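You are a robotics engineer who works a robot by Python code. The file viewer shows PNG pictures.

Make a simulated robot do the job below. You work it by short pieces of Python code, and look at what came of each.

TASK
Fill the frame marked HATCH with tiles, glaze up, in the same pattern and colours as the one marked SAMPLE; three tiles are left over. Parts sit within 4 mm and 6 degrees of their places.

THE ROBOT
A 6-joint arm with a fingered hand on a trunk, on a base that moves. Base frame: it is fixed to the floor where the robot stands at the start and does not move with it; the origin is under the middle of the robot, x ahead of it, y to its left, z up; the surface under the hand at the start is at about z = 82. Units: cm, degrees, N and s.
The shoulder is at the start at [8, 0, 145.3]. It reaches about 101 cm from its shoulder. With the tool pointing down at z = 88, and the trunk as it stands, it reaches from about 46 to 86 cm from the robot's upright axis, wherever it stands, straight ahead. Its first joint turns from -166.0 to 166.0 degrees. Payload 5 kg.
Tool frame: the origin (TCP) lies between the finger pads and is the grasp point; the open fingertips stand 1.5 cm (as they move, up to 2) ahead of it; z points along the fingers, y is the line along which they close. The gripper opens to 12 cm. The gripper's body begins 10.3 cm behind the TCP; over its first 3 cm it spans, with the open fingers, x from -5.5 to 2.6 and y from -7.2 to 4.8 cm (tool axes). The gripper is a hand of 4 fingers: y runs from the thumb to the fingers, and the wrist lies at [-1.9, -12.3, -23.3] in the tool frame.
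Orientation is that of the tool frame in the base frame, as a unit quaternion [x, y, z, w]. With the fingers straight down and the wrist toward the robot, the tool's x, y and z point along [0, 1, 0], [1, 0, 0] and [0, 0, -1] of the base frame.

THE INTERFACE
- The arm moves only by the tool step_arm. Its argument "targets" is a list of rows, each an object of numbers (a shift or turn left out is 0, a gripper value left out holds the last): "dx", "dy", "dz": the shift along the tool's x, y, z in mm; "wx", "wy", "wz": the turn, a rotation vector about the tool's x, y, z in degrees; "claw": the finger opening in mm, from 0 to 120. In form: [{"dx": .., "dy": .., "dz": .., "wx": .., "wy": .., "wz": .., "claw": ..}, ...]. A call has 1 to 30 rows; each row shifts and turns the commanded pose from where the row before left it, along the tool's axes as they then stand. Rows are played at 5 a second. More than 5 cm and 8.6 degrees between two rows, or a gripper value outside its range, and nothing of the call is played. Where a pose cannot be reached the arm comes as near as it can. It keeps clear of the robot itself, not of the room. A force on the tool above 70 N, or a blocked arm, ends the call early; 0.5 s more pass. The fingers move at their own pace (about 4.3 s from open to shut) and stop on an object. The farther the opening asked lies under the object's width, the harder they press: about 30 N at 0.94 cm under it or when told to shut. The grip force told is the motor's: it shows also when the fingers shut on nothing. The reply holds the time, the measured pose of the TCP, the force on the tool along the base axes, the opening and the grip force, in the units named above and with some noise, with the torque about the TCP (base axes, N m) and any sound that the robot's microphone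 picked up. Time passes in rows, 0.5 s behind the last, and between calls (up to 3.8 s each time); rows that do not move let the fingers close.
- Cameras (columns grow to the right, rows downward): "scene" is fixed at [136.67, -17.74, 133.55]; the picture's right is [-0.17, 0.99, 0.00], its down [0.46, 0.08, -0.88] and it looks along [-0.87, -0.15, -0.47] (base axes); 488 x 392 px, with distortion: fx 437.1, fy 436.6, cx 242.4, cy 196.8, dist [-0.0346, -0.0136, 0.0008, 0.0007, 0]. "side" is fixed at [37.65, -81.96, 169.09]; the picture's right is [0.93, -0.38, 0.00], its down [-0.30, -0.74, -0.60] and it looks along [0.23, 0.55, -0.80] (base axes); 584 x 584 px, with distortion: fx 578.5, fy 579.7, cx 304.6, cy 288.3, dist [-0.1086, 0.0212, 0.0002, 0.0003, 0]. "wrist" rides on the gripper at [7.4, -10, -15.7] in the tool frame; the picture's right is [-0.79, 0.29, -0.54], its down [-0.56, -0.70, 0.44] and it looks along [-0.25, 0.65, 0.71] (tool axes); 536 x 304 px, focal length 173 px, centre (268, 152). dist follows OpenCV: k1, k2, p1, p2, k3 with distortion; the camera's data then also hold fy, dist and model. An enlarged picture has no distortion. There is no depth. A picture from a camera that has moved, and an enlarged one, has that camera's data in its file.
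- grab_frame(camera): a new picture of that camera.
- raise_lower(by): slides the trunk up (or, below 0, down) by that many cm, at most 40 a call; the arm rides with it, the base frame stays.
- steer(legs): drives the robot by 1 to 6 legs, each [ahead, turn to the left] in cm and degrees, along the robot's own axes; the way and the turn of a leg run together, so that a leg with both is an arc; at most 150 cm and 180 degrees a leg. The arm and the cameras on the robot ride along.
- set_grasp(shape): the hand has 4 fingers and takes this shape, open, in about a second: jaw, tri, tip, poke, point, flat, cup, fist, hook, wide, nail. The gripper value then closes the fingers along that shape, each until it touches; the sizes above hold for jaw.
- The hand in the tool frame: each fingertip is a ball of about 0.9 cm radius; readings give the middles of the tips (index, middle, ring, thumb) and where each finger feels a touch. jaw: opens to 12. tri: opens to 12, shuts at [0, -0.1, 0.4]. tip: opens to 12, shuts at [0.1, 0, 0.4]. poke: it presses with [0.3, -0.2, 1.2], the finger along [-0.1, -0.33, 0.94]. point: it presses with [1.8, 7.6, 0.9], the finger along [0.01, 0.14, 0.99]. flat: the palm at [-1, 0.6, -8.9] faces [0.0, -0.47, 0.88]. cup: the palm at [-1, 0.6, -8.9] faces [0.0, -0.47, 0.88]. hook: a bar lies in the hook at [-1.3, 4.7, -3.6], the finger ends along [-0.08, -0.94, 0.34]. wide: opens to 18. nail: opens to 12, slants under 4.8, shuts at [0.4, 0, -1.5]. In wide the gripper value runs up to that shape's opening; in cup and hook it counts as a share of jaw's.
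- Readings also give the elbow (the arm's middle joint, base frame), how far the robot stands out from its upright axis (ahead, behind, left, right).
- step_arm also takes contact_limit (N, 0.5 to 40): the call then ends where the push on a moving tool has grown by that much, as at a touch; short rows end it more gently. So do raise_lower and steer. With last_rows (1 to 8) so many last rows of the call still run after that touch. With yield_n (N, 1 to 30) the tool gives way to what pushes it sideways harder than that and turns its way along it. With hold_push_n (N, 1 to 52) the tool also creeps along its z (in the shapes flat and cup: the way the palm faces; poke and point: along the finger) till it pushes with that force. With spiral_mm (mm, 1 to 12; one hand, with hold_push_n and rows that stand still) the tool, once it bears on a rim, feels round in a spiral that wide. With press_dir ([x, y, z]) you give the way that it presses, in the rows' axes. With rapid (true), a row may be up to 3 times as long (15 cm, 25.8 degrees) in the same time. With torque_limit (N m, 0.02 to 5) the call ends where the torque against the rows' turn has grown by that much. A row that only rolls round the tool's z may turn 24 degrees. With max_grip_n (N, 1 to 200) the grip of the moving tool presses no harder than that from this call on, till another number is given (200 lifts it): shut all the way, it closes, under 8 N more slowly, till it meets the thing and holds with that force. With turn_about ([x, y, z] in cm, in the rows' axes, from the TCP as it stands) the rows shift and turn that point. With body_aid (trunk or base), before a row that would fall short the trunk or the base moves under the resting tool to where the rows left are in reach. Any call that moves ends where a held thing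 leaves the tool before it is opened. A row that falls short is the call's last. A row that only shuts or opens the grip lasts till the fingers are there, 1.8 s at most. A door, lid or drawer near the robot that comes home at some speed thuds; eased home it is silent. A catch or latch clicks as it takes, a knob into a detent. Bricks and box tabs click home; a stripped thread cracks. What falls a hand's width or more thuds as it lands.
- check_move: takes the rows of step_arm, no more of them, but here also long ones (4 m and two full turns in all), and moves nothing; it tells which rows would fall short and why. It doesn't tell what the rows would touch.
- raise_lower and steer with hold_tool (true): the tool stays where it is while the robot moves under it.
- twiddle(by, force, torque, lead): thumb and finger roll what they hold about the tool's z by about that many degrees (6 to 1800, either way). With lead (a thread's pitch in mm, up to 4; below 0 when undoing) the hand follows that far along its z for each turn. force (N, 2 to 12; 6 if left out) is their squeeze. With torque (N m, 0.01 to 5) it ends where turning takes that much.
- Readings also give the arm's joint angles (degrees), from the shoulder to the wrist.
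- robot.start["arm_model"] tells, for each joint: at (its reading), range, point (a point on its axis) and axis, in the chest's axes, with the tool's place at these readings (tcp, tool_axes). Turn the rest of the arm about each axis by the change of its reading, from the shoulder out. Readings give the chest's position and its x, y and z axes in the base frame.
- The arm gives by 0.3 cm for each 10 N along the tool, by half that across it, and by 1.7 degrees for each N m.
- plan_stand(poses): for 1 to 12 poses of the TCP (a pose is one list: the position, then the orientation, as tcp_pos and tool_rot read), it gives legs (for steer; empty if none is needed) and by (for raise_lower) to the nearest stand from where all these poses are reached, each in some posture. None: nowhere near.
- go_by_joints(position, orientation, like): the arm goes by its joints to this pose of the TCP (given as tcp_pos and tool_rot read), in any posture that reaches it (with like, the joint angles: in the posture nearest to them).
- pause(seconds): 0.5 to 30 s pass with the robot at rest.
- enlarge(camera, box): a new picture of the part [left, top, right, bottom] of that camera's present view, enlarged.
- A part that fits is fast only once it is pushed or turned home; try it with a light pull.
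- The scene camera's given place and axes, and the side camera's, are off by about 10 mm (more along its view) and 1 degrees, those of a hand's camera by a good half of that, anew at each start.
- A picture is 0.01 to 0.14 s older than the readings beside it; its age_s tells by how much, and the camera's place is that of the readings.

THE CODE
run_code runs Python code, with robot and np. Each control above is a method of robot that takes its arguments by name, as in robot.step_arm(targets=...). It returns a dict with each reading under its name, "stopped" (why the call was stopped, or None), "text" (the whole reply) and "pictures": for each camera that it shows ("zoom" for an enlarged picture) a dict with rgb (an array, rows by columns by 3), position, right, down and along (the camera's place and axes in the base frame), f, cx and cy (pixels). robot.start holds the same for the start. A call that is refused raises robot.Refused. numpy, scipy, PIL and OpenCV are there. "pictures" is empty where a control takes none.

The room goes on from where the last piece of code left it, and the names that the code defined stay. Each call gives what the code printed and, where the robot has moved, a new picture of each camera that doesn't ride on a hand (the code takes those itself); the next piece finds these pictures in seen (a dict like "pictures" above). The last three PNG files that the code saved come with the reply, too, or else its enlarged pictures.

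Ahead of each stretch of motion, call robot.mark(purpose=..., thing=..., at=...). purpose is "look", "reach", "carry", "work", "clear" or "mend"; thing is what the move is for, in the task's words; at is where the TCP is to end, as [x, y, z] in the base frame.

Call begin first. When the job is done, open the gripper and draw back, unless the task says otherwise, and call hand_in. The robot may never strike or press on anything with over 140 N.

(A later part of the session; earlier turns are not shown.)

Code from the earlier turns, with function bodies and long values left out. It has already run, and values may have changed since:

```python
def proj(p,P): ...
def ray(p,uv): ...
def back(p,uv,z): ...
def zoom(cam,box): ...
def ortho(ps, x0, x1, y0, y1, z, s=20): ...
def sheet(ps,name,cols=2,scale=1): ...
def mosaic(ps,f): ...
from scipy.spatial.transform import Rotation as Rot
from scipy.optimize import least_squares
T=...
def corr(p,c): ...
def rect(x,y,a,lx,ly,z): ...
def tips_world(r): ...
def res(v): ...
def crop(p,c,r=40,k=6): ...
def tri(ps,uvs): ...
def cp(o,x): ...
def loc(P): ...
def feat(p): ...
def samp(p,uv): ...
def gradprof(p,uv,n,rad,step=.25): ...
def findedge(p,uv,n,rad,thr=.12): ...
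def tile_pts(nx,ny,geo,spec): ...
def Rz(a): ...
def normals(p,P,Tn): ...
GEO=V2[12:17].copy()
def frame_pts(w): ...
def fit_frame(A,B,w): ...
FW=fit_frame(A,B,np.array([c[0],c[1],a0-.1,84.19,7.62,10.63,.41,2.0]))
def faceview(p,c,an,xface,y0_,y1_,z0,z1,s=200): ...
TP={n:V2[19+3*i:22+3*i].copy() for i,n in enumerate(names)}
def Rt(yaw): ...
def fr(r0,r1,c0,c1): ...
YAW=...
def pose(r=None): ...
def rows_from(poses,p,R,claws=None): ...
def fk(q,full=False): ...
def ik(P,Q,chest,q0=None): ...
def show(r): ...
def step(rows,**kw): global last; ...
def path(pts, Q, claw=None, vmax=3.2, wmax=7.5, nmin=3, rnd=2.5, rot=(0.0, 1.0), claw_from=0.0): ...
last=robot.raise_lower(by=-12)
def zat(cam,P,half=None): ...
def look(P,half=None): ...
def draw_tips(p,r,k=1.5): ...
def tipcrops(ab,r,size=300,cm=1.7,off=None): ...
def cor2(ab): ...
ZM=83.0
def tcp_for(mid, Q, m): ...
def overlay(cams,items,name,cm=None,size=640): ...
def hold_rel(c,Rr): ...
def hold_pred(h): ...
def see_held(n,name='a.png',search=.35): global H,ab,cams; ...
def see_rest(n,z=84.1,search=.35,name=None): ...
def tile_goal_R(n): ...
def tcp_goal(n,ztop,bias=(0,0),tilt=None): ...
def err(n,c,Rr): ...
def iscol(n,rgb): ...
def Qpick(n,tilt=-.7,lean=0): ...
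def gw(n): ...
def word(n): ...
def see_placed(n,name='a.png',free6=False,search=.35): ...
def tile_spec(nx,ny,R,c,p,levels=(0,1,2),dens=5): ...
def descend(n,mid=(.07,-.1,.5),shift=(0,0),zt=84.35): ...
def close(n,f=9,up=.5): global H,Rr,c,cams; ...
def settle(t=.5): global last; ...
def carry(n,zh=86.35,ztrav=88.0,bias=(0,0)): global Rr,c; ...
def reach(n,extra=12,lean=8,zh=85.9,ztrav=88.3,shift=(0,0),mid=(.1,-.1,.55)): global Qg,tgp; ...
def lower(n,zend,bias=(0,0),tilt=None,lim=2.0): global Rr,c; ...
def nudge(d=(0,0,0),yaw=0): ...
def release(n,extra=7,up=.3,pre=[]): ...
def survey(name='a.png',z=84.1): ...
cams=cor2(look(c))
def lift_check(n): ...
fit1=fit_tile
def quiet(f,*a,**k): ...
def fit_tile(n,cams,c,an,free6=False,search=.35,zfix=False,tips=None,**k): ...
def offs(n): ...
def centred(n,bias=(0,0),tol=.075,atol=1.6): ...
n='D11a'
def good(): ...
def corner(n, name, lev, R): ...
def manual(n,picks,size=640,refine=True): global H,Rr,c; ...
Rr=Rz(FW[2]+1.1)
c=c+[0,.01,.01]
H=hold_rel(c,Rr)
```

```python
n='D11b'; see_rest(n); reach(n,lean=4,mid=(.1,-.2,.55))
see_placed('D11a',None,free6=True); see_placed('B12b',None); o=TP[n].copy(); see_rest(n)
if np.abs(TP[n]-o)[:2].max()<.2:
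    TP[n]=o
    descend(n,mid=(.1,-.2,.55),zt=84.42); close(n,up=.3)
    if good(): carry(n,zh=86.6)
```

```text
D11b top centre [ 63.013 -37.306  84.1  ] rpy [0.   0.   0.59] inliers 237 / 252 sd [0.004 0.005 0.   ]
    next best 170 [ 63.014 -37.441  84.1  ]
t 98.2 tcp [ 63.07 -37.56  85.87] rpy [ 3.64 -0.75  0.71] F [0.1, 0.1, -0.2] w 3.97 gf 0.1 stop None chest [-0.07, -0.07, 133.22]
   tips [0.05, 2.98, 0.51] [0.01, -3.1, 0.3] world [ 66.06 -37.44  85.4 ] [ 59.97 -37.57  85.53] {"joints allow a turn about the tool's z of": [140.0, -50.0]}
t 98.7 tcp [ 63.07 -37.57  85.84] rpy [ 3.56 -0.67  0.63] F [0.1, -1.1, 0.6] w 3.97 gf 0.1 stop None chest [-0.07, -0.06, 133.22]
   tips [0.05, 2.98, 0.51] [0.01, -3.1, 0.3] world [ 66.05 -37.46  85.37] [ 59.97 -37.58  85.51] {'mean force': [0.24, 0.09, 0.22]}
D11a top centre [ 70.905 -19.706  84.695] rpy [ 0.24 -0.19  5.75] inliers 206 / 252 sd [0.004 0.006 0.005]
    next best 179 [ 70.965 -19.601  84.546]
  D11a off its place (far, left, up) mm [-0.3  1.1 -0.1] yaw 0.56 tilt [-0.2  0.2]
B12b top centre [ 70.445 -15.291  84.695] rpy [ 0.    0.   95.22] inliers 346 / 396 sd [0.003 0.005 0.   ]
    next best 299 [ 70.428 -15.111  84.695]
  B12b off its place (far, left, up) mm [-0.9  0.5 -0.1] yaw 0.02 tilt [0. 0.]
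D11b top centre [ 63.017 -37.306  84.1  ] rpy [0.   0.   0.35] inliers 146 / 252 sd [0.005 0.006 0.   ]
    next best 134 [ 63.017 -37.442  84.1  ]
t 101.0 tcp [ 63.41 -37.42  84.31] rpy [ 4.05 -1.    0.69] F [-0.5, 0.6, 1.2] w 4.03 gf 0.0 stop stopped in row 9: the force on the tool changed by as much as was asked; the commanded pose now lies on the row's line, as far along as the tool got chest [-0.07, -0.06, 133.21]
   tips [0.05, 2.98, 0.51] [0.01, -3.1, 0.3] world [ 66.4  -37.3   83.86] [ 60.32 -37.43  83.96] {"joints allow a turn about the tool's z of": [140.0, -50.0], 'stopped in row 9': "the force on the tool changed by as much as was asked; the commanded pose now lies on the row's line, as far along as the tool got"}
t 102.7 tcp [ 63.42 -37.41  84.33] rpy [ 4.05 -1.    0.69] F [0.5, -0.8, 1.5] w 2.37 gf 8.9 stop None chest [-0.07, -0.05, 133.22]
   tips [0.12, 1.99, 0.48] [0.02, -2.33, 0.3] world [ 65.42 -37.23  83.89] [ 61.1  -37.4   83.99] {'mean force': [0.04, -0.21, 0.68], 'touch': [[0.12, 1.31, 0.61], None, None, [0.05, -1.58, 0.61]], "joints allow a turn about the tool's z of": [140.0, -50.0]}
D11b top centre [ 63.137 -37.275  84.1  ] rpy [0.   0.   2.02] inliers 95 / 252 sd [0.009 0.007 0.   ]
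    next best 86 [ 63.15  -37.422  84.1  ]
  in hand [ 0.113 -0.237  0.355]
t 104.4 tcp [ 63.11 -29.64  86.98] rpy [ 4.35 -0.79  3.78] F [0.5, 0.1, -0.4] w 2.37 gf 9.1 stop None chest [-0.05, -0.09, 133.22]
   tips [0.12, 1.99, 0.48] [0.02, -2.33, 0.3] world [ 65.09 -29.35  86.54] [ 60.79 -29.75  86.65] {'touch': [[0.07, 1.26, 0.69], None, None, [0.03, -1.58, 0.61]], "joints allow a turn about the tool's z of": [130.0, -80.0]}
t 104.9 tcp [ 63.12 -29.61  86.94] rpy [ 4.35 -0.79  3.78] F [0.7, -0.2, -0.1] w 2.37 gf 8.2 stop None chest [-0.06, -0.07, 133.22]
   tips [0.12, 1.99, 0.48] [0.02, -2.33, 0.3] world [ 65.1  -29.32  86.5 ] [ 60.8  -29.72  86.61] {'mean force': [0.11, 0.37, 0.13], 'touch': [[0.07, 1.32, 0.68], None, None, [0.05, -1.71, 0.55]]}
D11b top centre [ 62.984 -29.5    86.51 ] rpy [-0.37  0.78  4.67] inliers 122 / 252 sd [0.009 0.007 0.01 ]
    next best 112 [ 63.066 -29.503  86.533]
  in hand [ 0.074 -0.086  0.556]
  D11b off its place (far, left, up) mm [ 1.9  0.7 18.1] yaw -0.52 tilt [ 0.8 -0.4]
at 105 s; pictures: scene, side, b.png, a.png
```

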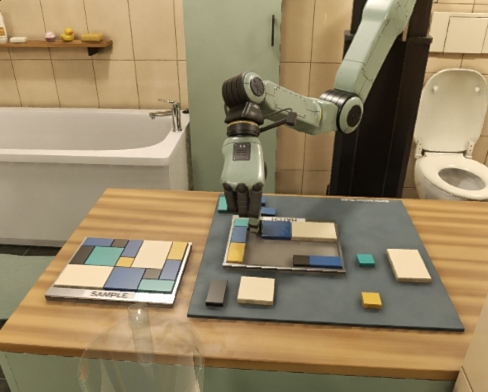

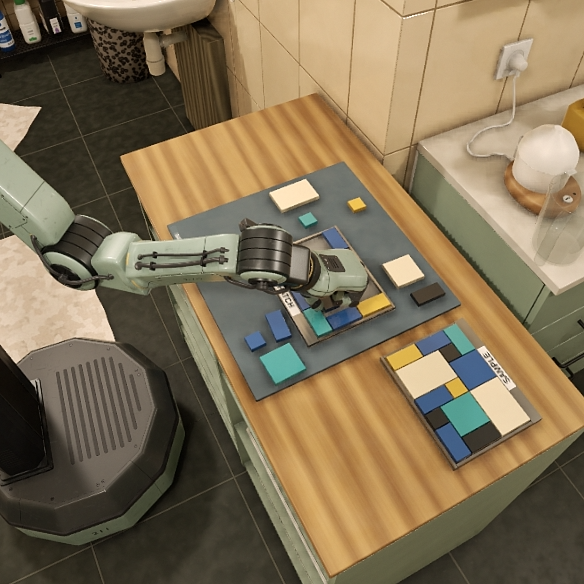

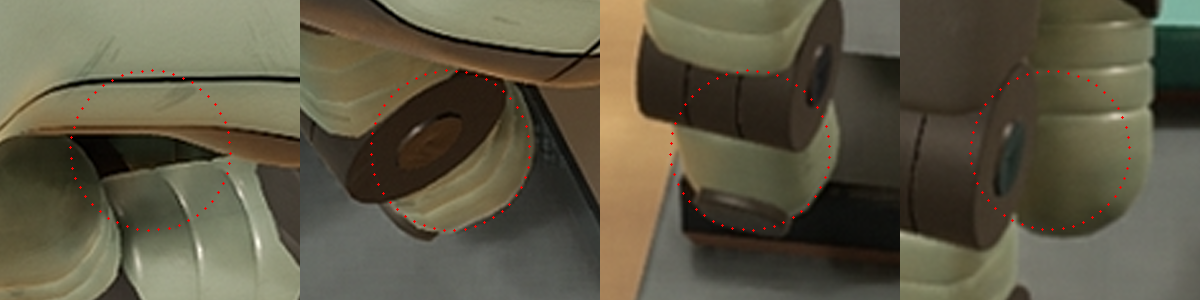

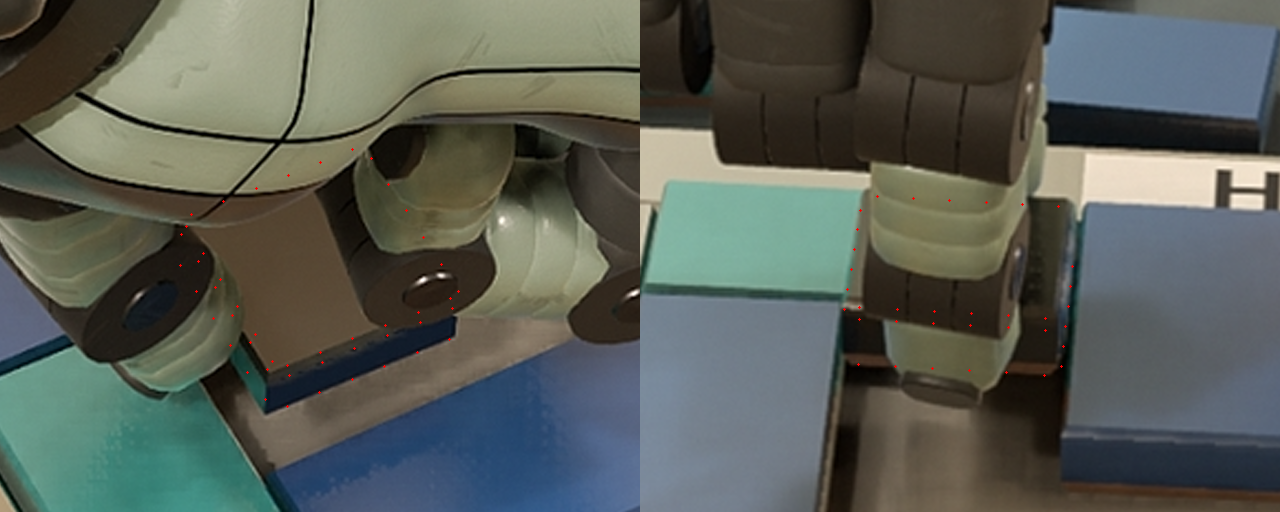

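```python
manual(n,[('NR',2,(266,413)),('FR',2,(456,336)),('NR',0,(271,372)),('NR',1,(267,384)),('FR',2,(845,353)),('FL',2,(1060,363)),('NL',0,(1068,199))],refine=False)
cc,RR=c.copy(),Rr.copy()
for m in('B22','T12','B12a'): see_placed(m,None)
```

```text
res [-0.3  0.3  0.1 -1.  -0.5  0.   0.1  0.  -1.   0.5  0.1  0.5  0.  -0.6  0.1  0.1]
  D11b off its place (far, left, up) mm [ 0.7  0.6 18.8] yaw -0.39 tilt [0.2 0.4]
B22 top centre [ 60.952 -25.309  84.695] rpy [0. 0. 5.] inliers 248 / 504 sd [0.004 0.007 0.   ]
    next best 200 [ 60.935 -25.113  84.695]
  B22 off its place (far, left, up) mm [ 0.5 -0.7 -0.1] yaw -0.19 tilt [0. 0.]
T12 top centre [ 59.942 -31.349  84.695] rpy [0.   0.   4.58] inliers 232 / 396 sd [0.004 0.005 0.   ]
    next best 184 [ 59.954 -31.502  84.695]
  T12 off its place (far, left, up) mm [-0.   0.1 -0.1] yaw -0.62 tilt [0. 0.]
B12a top centre [ 64.571 -32.454  84.695] rpy [0.  0.  5.8] inliers 233 / 360 sd [0.005 0.003 0.   ]
    next best 190 [ 64.691 -32.442  84.695]
  B12a off its place (far, left, up) mm [ 0.1 -0.1 -0.1] yaw 0.61 tilt [0. 0.]
at 105 s; pictures: a.png
```

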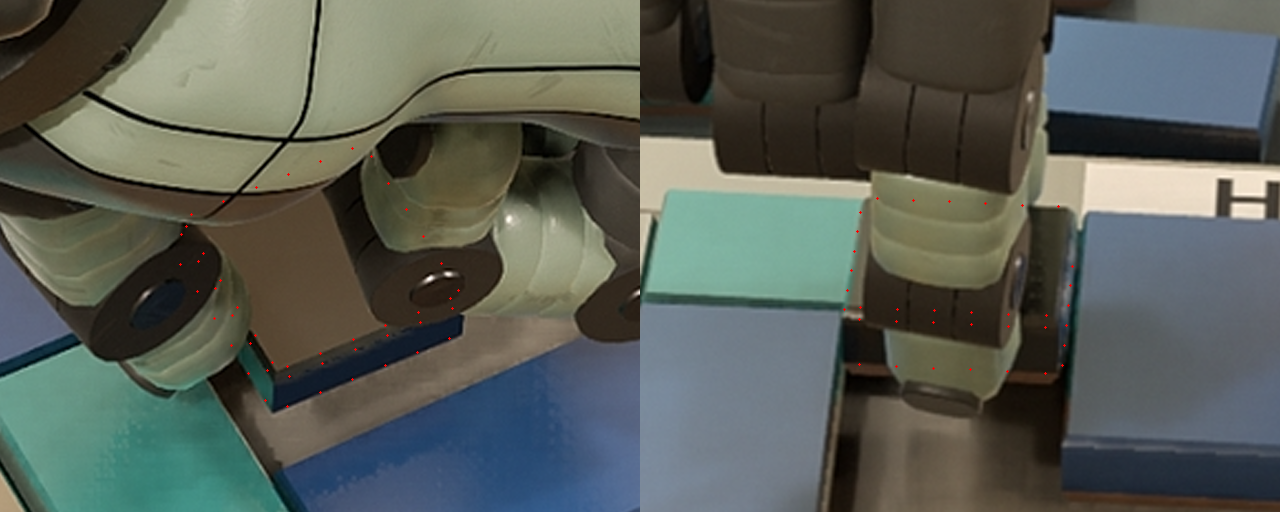

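```python
lower(n,85.58,bias=(.06,-.03),tilt=(0,5,0))
```

```text
t 106.5 tcp [ 63.04 -29.83  85.87] rpy [3.63 4.   4.18] F [0.2, -0.2, -0.1] w 2.37 gf 8.9 stop None chest [-0.05, -0.06, 133.22]
   tips [0.12, 1.99, 0.48] [0.02, -2.33, 0.3] world [ 64.98 -29.54  85.26] [ 60.7  -29.96  85.74] {'touch': [[0.09, 1.24, 0.64], None, None, [-0.05, -1.58, 0.63]], "joints allow a turn about the tool's z of": [150.0, -70.0]}
D11b top centre [ 62.889 -29.713  85.578] rpy [-0.45  4.07  4.71] inliers 146 / 252 sd [0.01  0.006 0.01 ]
    next best 125 [ 63.044 -29.694  85.545]
  in hand [ 0.097 -0.064  0.425]
  D11b off its place (far, left, up) mm [ 0.8 -1.3  8.8] yaw -0.49 tilt [ 4.1 -0.4]
at 106 s; pictures: scene, side, a.png
```

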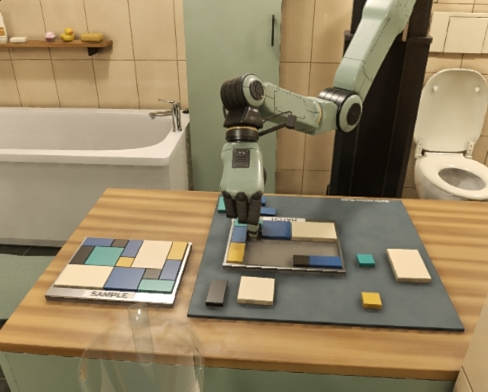

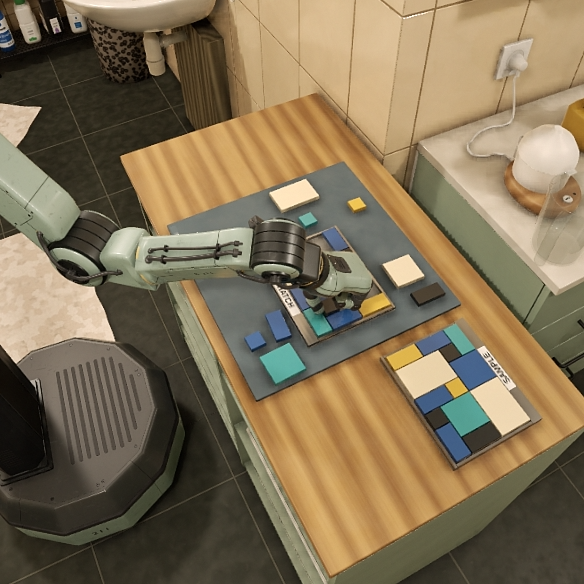

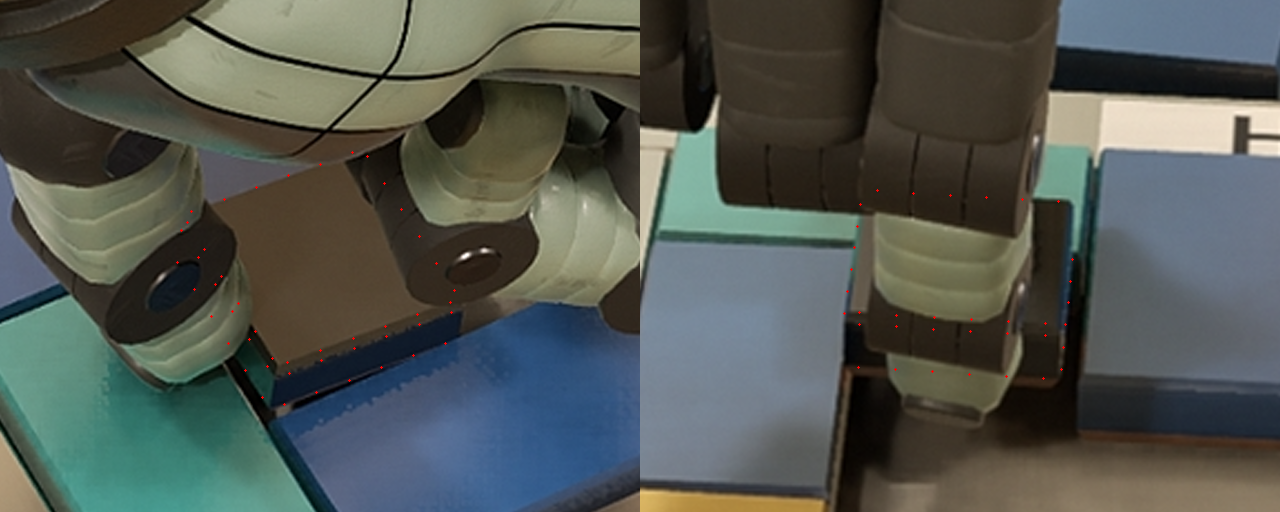

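```python
release(n,extra=5,up=0,pre=nudge((-.02,.1,-.02))+[{}])
```

```text
t 108.5 tcp [ 63.03 -29.69  85.79] rpy [3.63 4.   4.18] F [0.3, 0.4, 0.9] w 3.43 gf 0.1 stop None chest [-0.06, -0.06, 133.22]
   tips [-0.04, 2.63, 0.55] [-0.06, -2.7, 0.32] world [ 65.61 -29.51  85.06] [ 60.32 -29.93  85.66] {'mean force': [-0.05, 0.03, -0.23], "joints allow a turn about the tool's z of": [150.0, -70.0]}
D11b top centre [ 62.92  -29.608  84.695] rpy [0.   0.   2.11] inliers 128 / 252 sd [0.008 0.005 0.   ]
    next best 105 [ 63.023 -29.604  84.695]
  D11b off its place (far, left, up) mm [ 1.2 -0.3 -0.1] yaw -3.08 tilt [0. 0.]
at 108 s; pictures: scene, side, b.png
```

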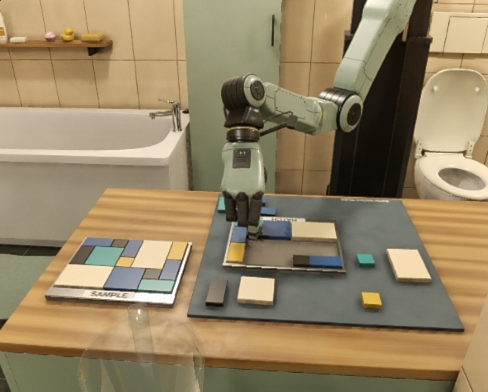

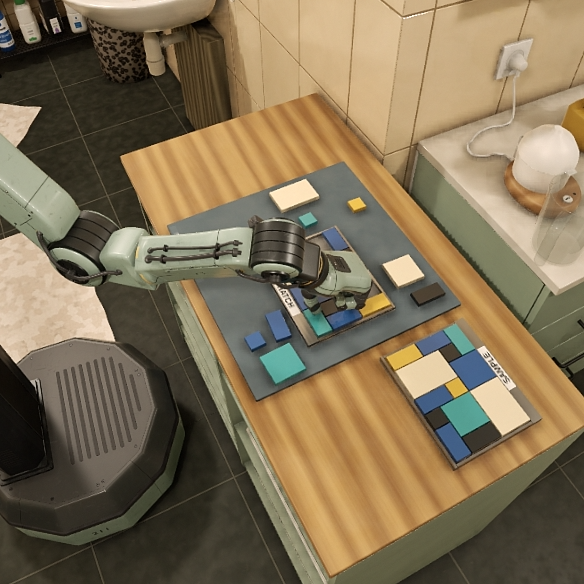

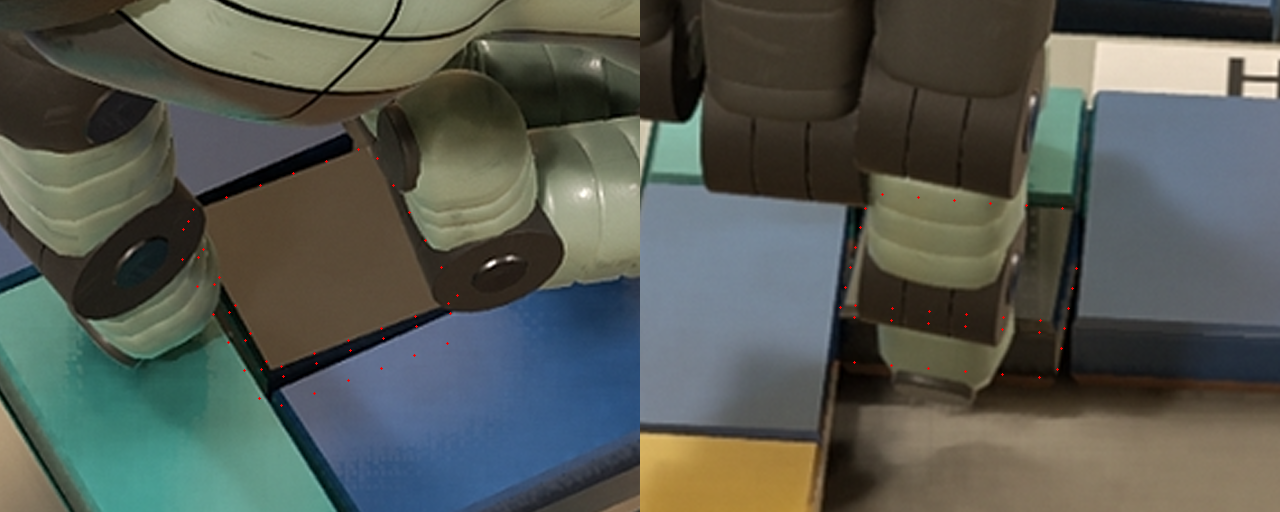

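```python
def rot_about(P,rv,d=(0,0,0)):
    p,R=pose(); M=Rot.from_rotvec(np.radians(Rz(FW[2])@np.array(rv,float))).as_matrix()
    return P+M@(p-P)+Rz(FW[2])@np.array(d,float),M@R
p,R=pose(); th=tips_world(last)[3]-[0.4,0,1.0]
ps=[rot_about(th,(0,a,0),(-d,0,.05)) for a,d in[(2,.12),(3.5,.3),(3.5,.42),(3.5,.52),(3.5,.6),(3.5,.67),(3.5,.74)]]
robot.mark(purpose='work',thing=word(n),at=[*map(float,ps[-1][0])])
step(rows_from(ps,p,R),contact_limit=1.5)
see_placed(n,'b.png'); see_placed('T12',None)
```

```text
t 110.1 tcp [ 62.58 -29.68  85.8 ] rpy [3.61 7.41 4.3 ] F [-0.1, 0.2, -0.4] w 3.4 gf 0.1 stop None chest [-0.07, -0.05, 133.22]
   tips [-0.04, 2.63, 0.55] [-0.06, -2.7, 0.32] world [ 65.11 -29.5   84.91] [ 59.87 -29.92  85.83] {"joints allow a turn about the tool's z of": [150.0, -70.0]}
D11b top centre [ 62.794 -29.57   84.695] rpy [0.  0.  2.3] inliers 135 / 252 sd [0.006 0.005 0.   ]
    next best 107 [ 62.904 -29.564  84.695]
  D11b off its place (far, left, up) mm [-0.   0.2 -0.1] yaw -2.89 tilt [0. 0.]
T12 top centre [ 59.931 -31.351  84.695] rpy [0.   0.   4.73] inliers 170 / 396 sd [0.005 0.005 0.   ]
    next best 131 [ 59.94  -31.501  84.695]
  T12 off its place (far, left, up) mm [-0.1  0.1 -0.1] yaw -0.47 tilt [0. 0.]
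at 110 s; pictures: scene, side, b.png
```

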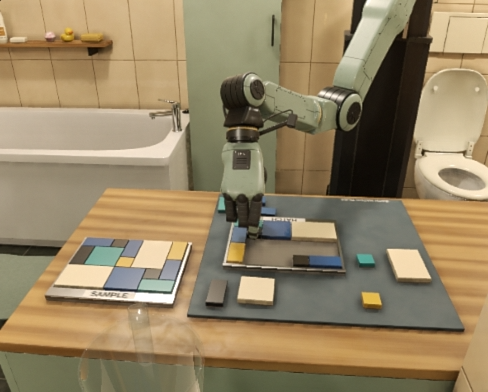

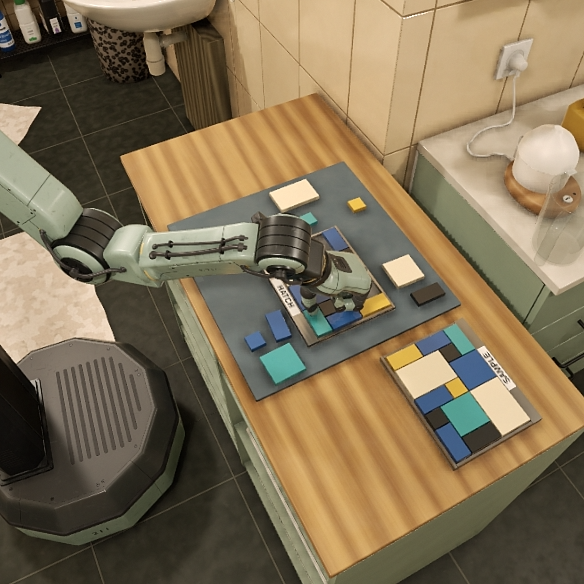

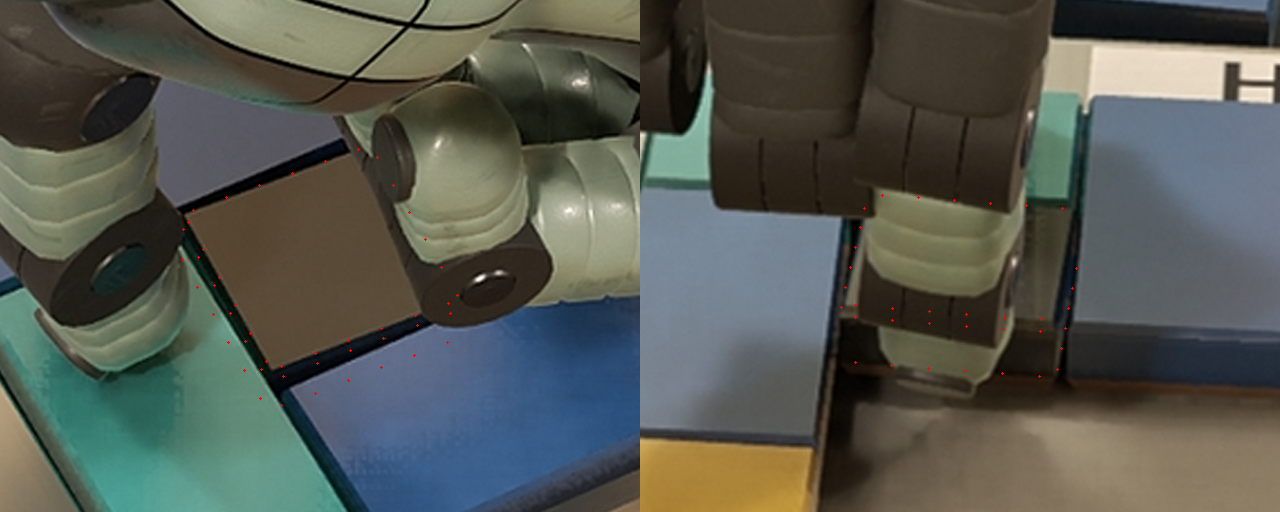

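```python
p,R=pose(); ps=[(p+Rz(FW[2])@[-d,0,0],R) for d in(.07,.13,.18)]
step(rows_from(ps,p,R),contact_limit=1.8)
see_placed(n,'b.png'); see_placed('T12',None)
```

```text
t 110.8 tcp [ 62.3  -29.72  85.81] rpy [3.69 7.33 4.3 ] F [-0.9, 0.4, 0.2] w 3.42 gf 0.0 stop None chest [-0.06, -0.06, 133.22]
   tips [0.02, 2.64, 0.61] [-0.06, -2.7, 0.32] world [ 64.83 -29.47  84.87] [ 59.59 -29.96  85.83] {"joints allow a turn about the tool's z of": [150.0, -70.0]}
D11b top centre [ 62.657 -29.581  84.695] rpy [0.   0.   4.72] inliers 130 / 252 sd [0.005 0.007 0.   ]
    next best 96 [ 62.778 -29.571  84.695]
  D11b off its place (far, left, up) mm [-1.4  0.2 -0.1] yaw -0.48 tilt [0. 0.]
T12 top centre [ 59.886 -31.361  84.695] rpy [0.   0.   4.97] inliers 178 / 396 sd [0.004 0.005 0.   ]
    next best 149 [ 59.899 -31.508  84.695]
  T12 off its place (far, left, up) mm [-0.6  0.  -0.1] yaw -0.22 tilt [0. 0.]
at 111 s; pictures: scene, side, b.png
```

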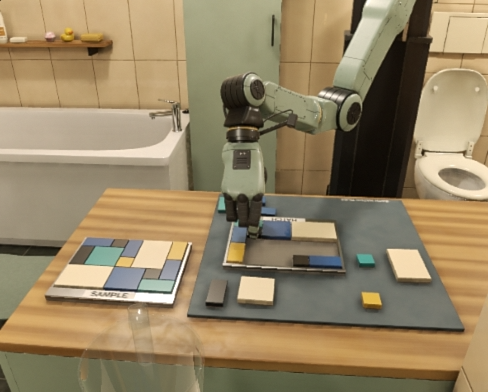

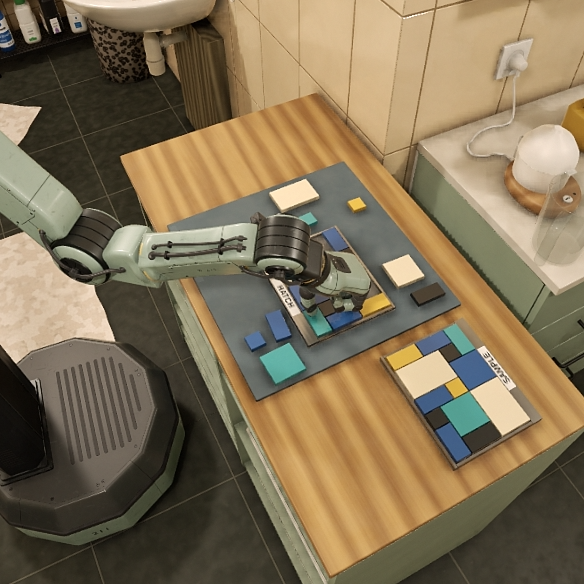

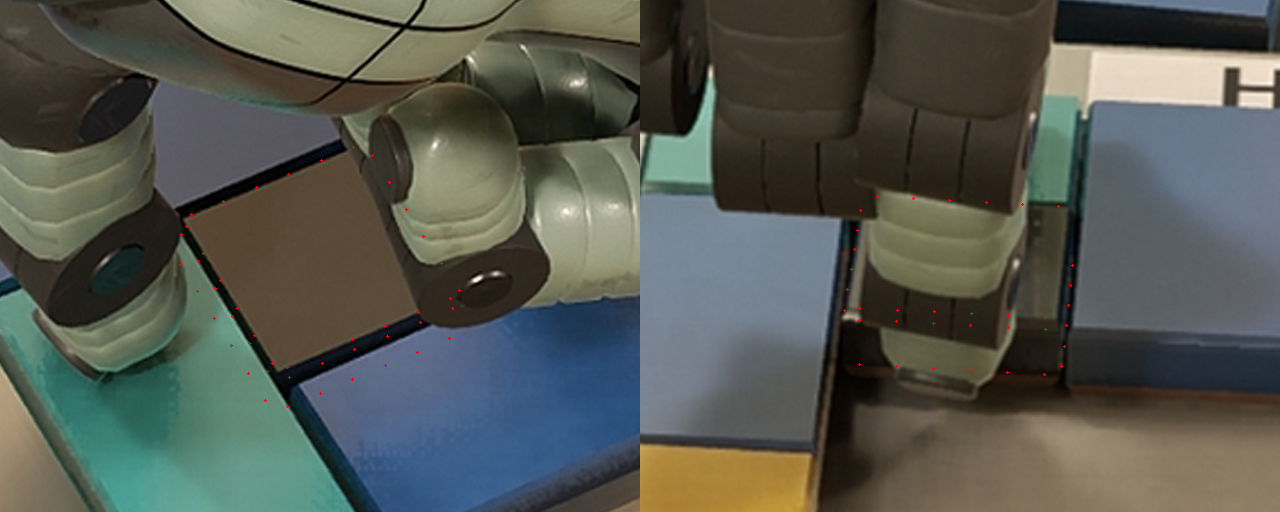

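```python
YAW['T22']=(0,-90); YAW['D12']=(0,0)
def reach(n,extra=12,lean=4,zh=85.9,ztrav=88.3,shift=(0,0),mid=(.1,-.1,.55),away=(0,0),tilt=-.7):
    global Qg,tgp
    Qg=Qpick(n,tilt=tilt,lean=lean); tgp=tcp_for([*(TP[n][:2]+shift),ZM+1.0],Qg,mid)
    robot.mark(purpose='reach',thing=word(n),at=[*map(float,tgp)])
    p,R=pose()
    rows=path([[p[0]+away[0],p[1]+away[1],ztrav],[*tgp[:2],ztrav],[*tgp[:2],zh]],Qg,claw=gw(n)+extra,rot=(.06,.93),claw_from=.08,rnd=2.2,vmax=3.8)
    ck=robot.check_move(targets=rows)['text']
    if not ck.startswith('every'): print(ck); raise RuntimeError('short')
    step(rows); settle()
    ab=look(pose()[0]-[0,0,1]); sheet([draw_tips(p,last,1.1) for p in cor2(ab)],'a.png'); sheet(tipcrops(ab,last),'b.png',cols=4)
n='T22'; see_rest(n); reach(n,extra=7,mid=(.03,-.12,.5),away=(.5,0),shift=(-.1,0))
see_rest(n)
```

```text
T22 top centre [ 51.332 -36.708  84.1  ] rpy [0.   0.   8.39] inliers 331 / 504 sd [0.003 0.003 0.   ]
    next best 231 [ 51.232 -36.722  84.1  ]
t 112.6 tcp [ 51.44 -36.66  85.99] rpy [ 4.02 -0.61  8.09] F [-0.3, -0.2, 0.7] w 6.41 gf 0.2 stop None chest [-0.04, -0.06, 133.22]
   tips [-0.04, 4.18, 0.5] [-0.04, -4.25, 0.36] world [ 55.58 -36.08  85.53] [ 47.24 -37.27  85.58] {"joints allow a turn about the tool's z of": [130.0, -50.0]}
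t 113.1 tcp [ 51.43 -36.65  86.02] rpy [ 3.86 -0.6   8.09] F [-0.1, -0.9, 0.7] w 6.41 gf 0.0 stop None chest [-0.06, -0.06, 133.22]
   tips [-0.04, 4.18, 0.5] [-0.04, -4.25, 0.36] world [ 55.57 -36.07  85.56] [ 47.23 -37.26  85.61] {'mean force': [-0.17, 0.31, 0.02]}
T22 top centre [ 51.335 -36.707  84.1  ] rpy [0.   0.   8.39] inliers 344 / 504 sd [0.004 0.003 0.   ]
    next best 241 [ 51.348 -36.796  84.1  ]
at 113 s; pictures: scene, side, a.png, b.png
```

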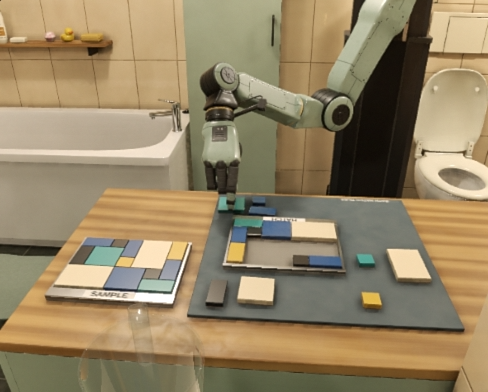

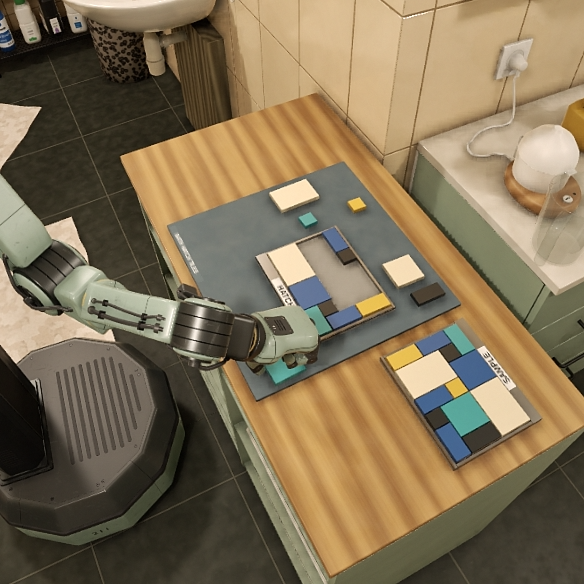

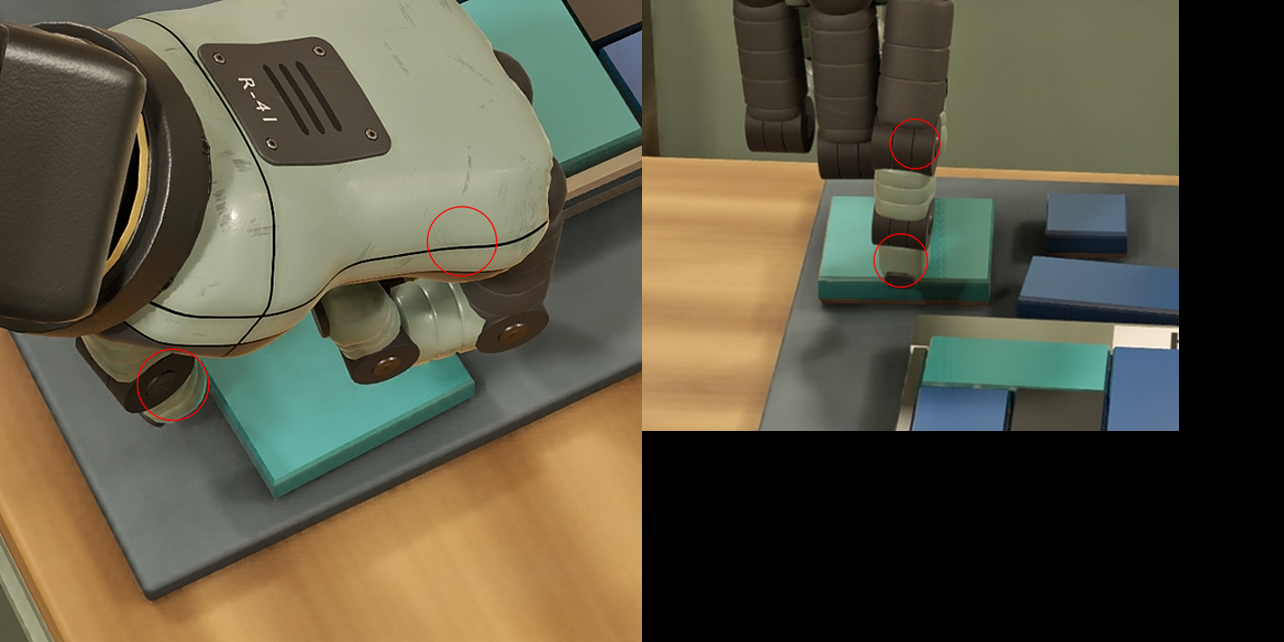

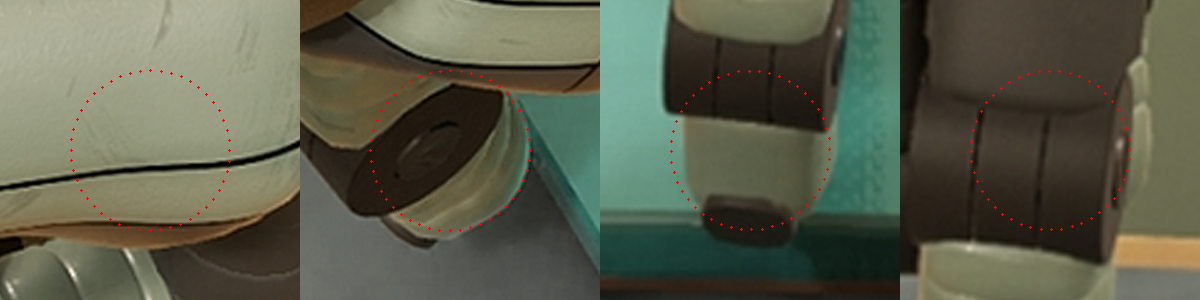

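```python
descend(n,mid=(.03,-.12,.5),shift=(-.18,-.03),zt=84.4); close(n,f=10,up=.3)
if good() and last['touch'][0][2]+last['touch'][3][2]<1.42: carry(n,zh=86.4)
```

```text
t 115.0 tcp [ 51.1  -36.86  84.27] rpy [ 3.96 -0.38  8.51] F [0.2, 1.4, 0.5] w 6.43 gf 0.0 stop stopped in row 7: the force on the tool changed by as much as was asked; the commanded pose now lies on the row's line, as far along as the tool got chest [-0.08, -0.05, 133.21]
   tips [-0.04, 4.18, 0.5] [-0.04, -4.25, 0.36] world [ 55.24 -36.25  83.8 ] [ 46.9  -37.5   83.88] {'touch': [None, None, None, [-0.69, -4.68, 1.37]], "joints allow a turn about the tool's z of": [130.0, -50.0], 'stopped in row 7': "the force on the tool changed by as much as was asked; the commanded pose now lies on the row's line, as far along as the tool got"}
t 116.5 tcp [ 51.23 -36.77  84.34] rpy [ 3.96 -0.38  8.51] F [0.5, -0.7, 1.1] w 5.34 gf 9.6 stop None chest [-0.08, -0.05, 133.22]
   tips [0.02, 3.54, 0.41] [0.05, -3.7, 0.33] world [ 54.73 -36.2   83.96] [ 47.56 -37.25  83.99] {'mean force': [-0.42, -0.03, 1.24], 'touch': [[0.04, 3.0, 0.65], None, None, [-0.02, -3.04, 0.48]], "joints allow a turn about the tool's z of": [130.0, -50.0]}
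T22 top centre [ 51.047 -36.709  84.1  ] rpy [0.   0.   8.96] inliers 262 / 504 sd [0.005 0.003 0.   ]
    next best 161 [ 51.141 -36.693  84.1  ]
  in hand [ 0.055 -0.125  0.364]
t 121.4 tcp [ 66.42 -18.81  86.7 ] rpy [  4.46  -0.3  -85.31] F [0.9, 0.2, -1.0] w 5.35 gf 9.5 stop None chest [-0.06, -0.05, 133.22]
   tips [0.02, 3.54, 0.41] [-0.13, -3.69, 0.24] world [ 66.76 -22.34  86.31] [ 66.01 -15.14  86.43] {'touch': [[-0.08, 2.98, 0.53], None, None, [-0.03, -2.99, 0.56]], "joints allow a turn about the tool's z of": [30.0, -220.0]}
t 122.0 tcp [ 66.43 -18.81  86.71] rpy [  4.46  -0.3  -85.31] F [0.0, 0.3, -0.9] w 5.35 gf 9.7 stop None chest [-0.05, -0.05, 133.22]
   tips [0.02, 3.54, 0.41] [-0.13, -3.69, 0.24] world [ 66.77 -22.34  86.32] [ 66.02 -15.14  86.44] {'mean force': [-0.12, 0.01, -0.82], 'touch': [[-0.1, 2.87, 0.63], None, None, [-0.1, -3.02, 0.54]]}
T22 top centre [ 66.269 -18.859  86.482] rpy [ -0.06  -0.44 -84.23] inliers 244 / 504 sd [0.008 0.007 0.005]
    next best 208 [ 66.265 -18.832  86.387]
  in hand [-0.141  0.038  0.339]
  T22 off its place (far, left, up) mm [-0.7 -1.3 17.8] yaw 0.58 tilt [-0.4 -0.1]
at 122 s; pictures: scene, side, a.png
```

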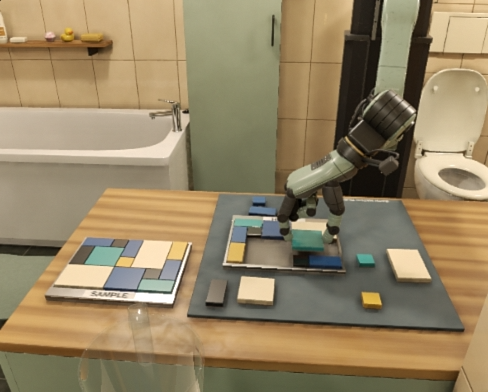

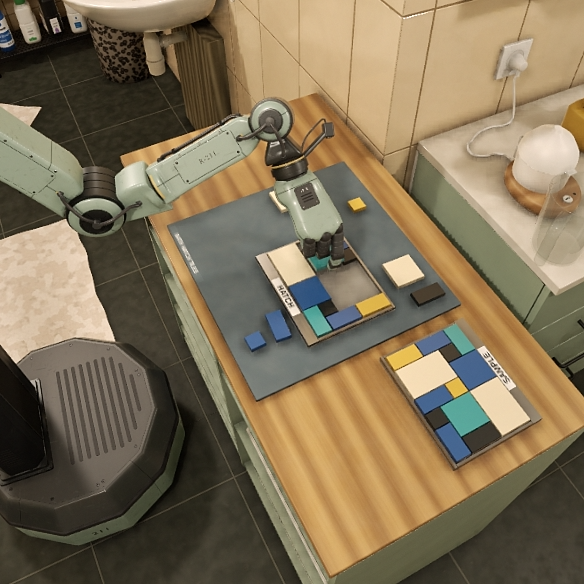

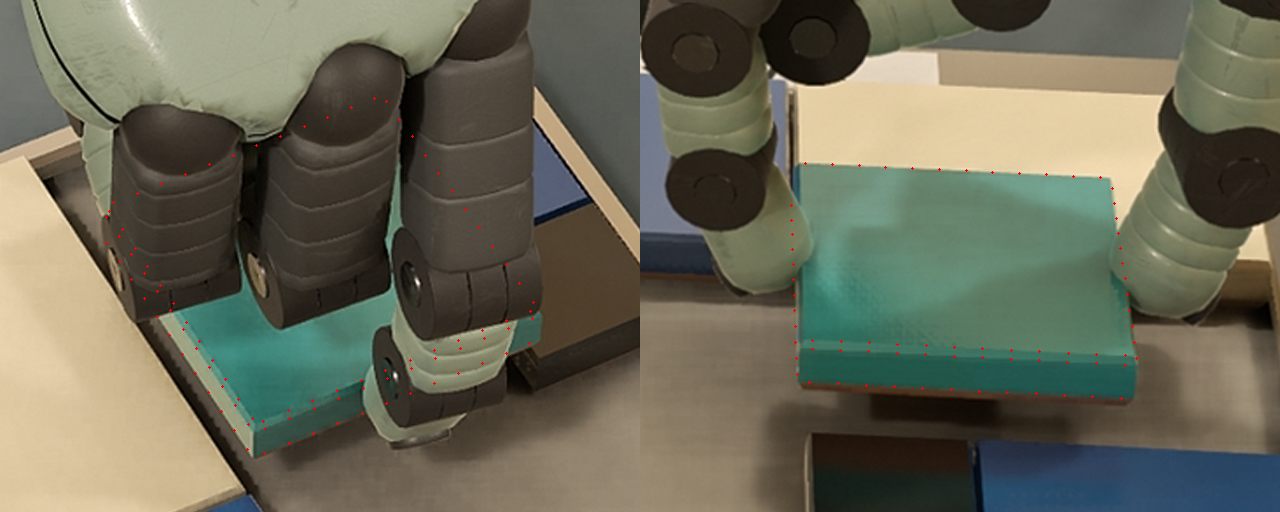

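```python
p,R=pose()
W=[(86.3,-.03),(86.0,-.03),(85.75,-.03),(85.55,-.03),(85.35,-.02),(85.15,.03),(84.97,.08),(84.85,.1),(84.77,.08),(84.71,.06)]
step(rows_from([tcp_goal(n,z,(b,0)) for z,b in W],p,R),contact_limit=2.5)
c,Rr=see_held(n,search=.2); err(n,c,Rr); see_placed('B12b',None); see_placed('D11a',None)
```

```text
t 124.2 tcp [ 66.42 -18.85  85.04] rpy [  4.36   0.18 -85.75] F [-0.4, -0.8, -1.1] w 5.31 gf 9.5 stop None chest [-0.05, -0.05, 133.22]
   tips [0.02, 3.54, 0.41] [-0.13, -3.69, 0.24] world [ 66.73 -22.38  84.62] [ 66.04 -15.18  84.8 ] {'touch': [[-0.1, 2.93, 0.6], None, None, [-0.12, -3.05, 0.62]], "joints allow a turn about the tool's z of": [40.0, -210.0]}
T22 top centre [ 66.234 -18.725  84.641] rpy [ -0.07   0.05 -84.99] inliers 165 / 504 sd [0.011 0.007 0.008]
    next best 165 [ 66.221 -18.743  84.722]
  in hand [-0.165 -0.133  0.508]
  T22 off its place (far, left, up) mm [-0.9  0.1 -0.6] yaw -0.19 tilt [ 0.  -0.1]
B12b top centre [ 70.456 -15.28   84.695] rpy [ 0.    0.   95.18] inliers 182 / 396 sd [0.005 0.007 0.   ]
    next best 157 [ 70.44  -15.099  84.695]
  B12b off its place (far, left, up) mm [-0.8  0.6 -0.1] yaw -0.01 tilt [0. 0.]
D11a top centre [ 70.907 -19.696  84.695] rpy [0.   0.   5.65] inliers 139 / 252 sd [0.008 0.006 0.   ]
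    next best 96 [ 71.008 -19.685  84.695]
  D11a off its place (far, left, up) mm [-0.3  1.2 -0.1] yaw 0.46 tilt [0. 0.]
at 124 s; pictures: scene, side, a.png
```

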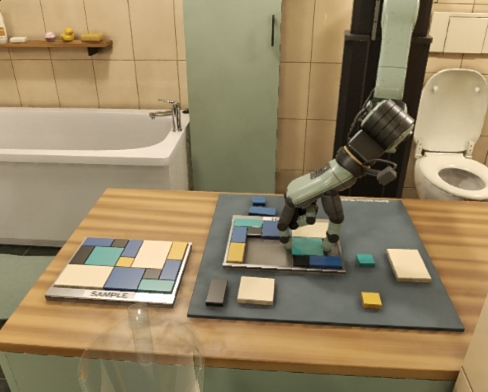

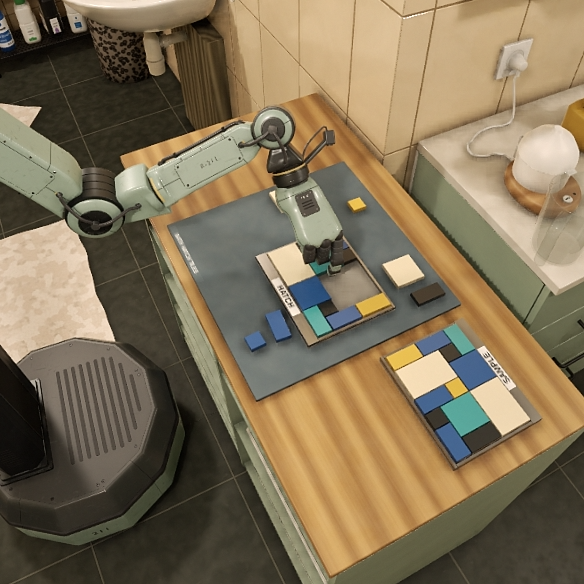

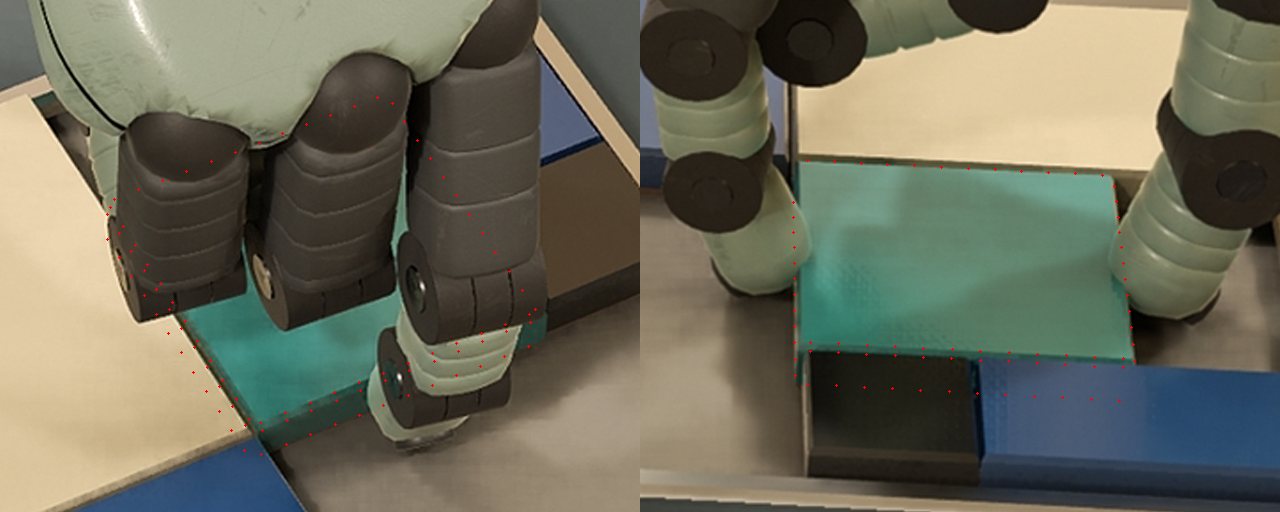

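```python
p,R=pose(); ps=[(p+Rz(FW[2])@[d,0,0.02],R) for d in(.1,.18,.25)]
robot.mark(purpose='work',thing=word(n),at=[*map(float,ps[-1][0])])
step(rows_from(ps,p,R),contact_limit=2.5)
see_placed(n,'a.png'); see_placed('B12b',None); see_placed('D11a',None)
```

```text
t 125.1 tcp [ 66.68 -18.84  85.08] rpy [  4.36   0.18 -85.75] F [-0.5, 0.8, -1.4] w 5.31 gf 10.0 stop None chest [-0.07, -0.05, 133.22]
   tips [0.02, 3.54, 0.41] [-0.13, -3.69, 0.24] world [ 66.99 -22.37  84.66] [ 66.3  -15.17  84.84] {'touch': [[-0.08, 2.85, 0.64], None, None, [-0.02, -3.05, 0.54]], "joints allow a turn about the tool's z of": [40.0, -200.0]}
T22 top centre [ 66.371 -18.732  84.695] rpy [  0.     0.   -84.87] inliers 180 / 504 sd [0.007 0.005 0.   ]
    next best 137 [ 66.487 -18.721  84.695]
  T22 off its place (far, left, up) mm [ 0.4 -0.1 -0.1] yaw -0.06 tilt [0. 0.]
B12b top centre [ 70.599 -15.27   84.695] rpy [ 0.    0.   95.05] inliers 197 / 396 sd [0.005 0.007 0.   ]
    next best 167 [ 70.583 -15.089  84.695]
  B12b off its place (far, left, up) mm [ 0.7  0.6 -0.1] yaw -0.15 tilt [0. 0.]
D11a top centre [ 70.993 -19.687  84.695] rpy [0.  0.  5.2] inliers 158 / 252 sd [0.006 0.005 0.   ]
    next best 106 [ 70.772 -19.709  84.695]
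  D11a off its place (far, left, up) mm [ 0.6  1.2 -0.1] yaw 0.01 tilt [0. 0.]
at 125 s; pictures: scene, side, a.png
```

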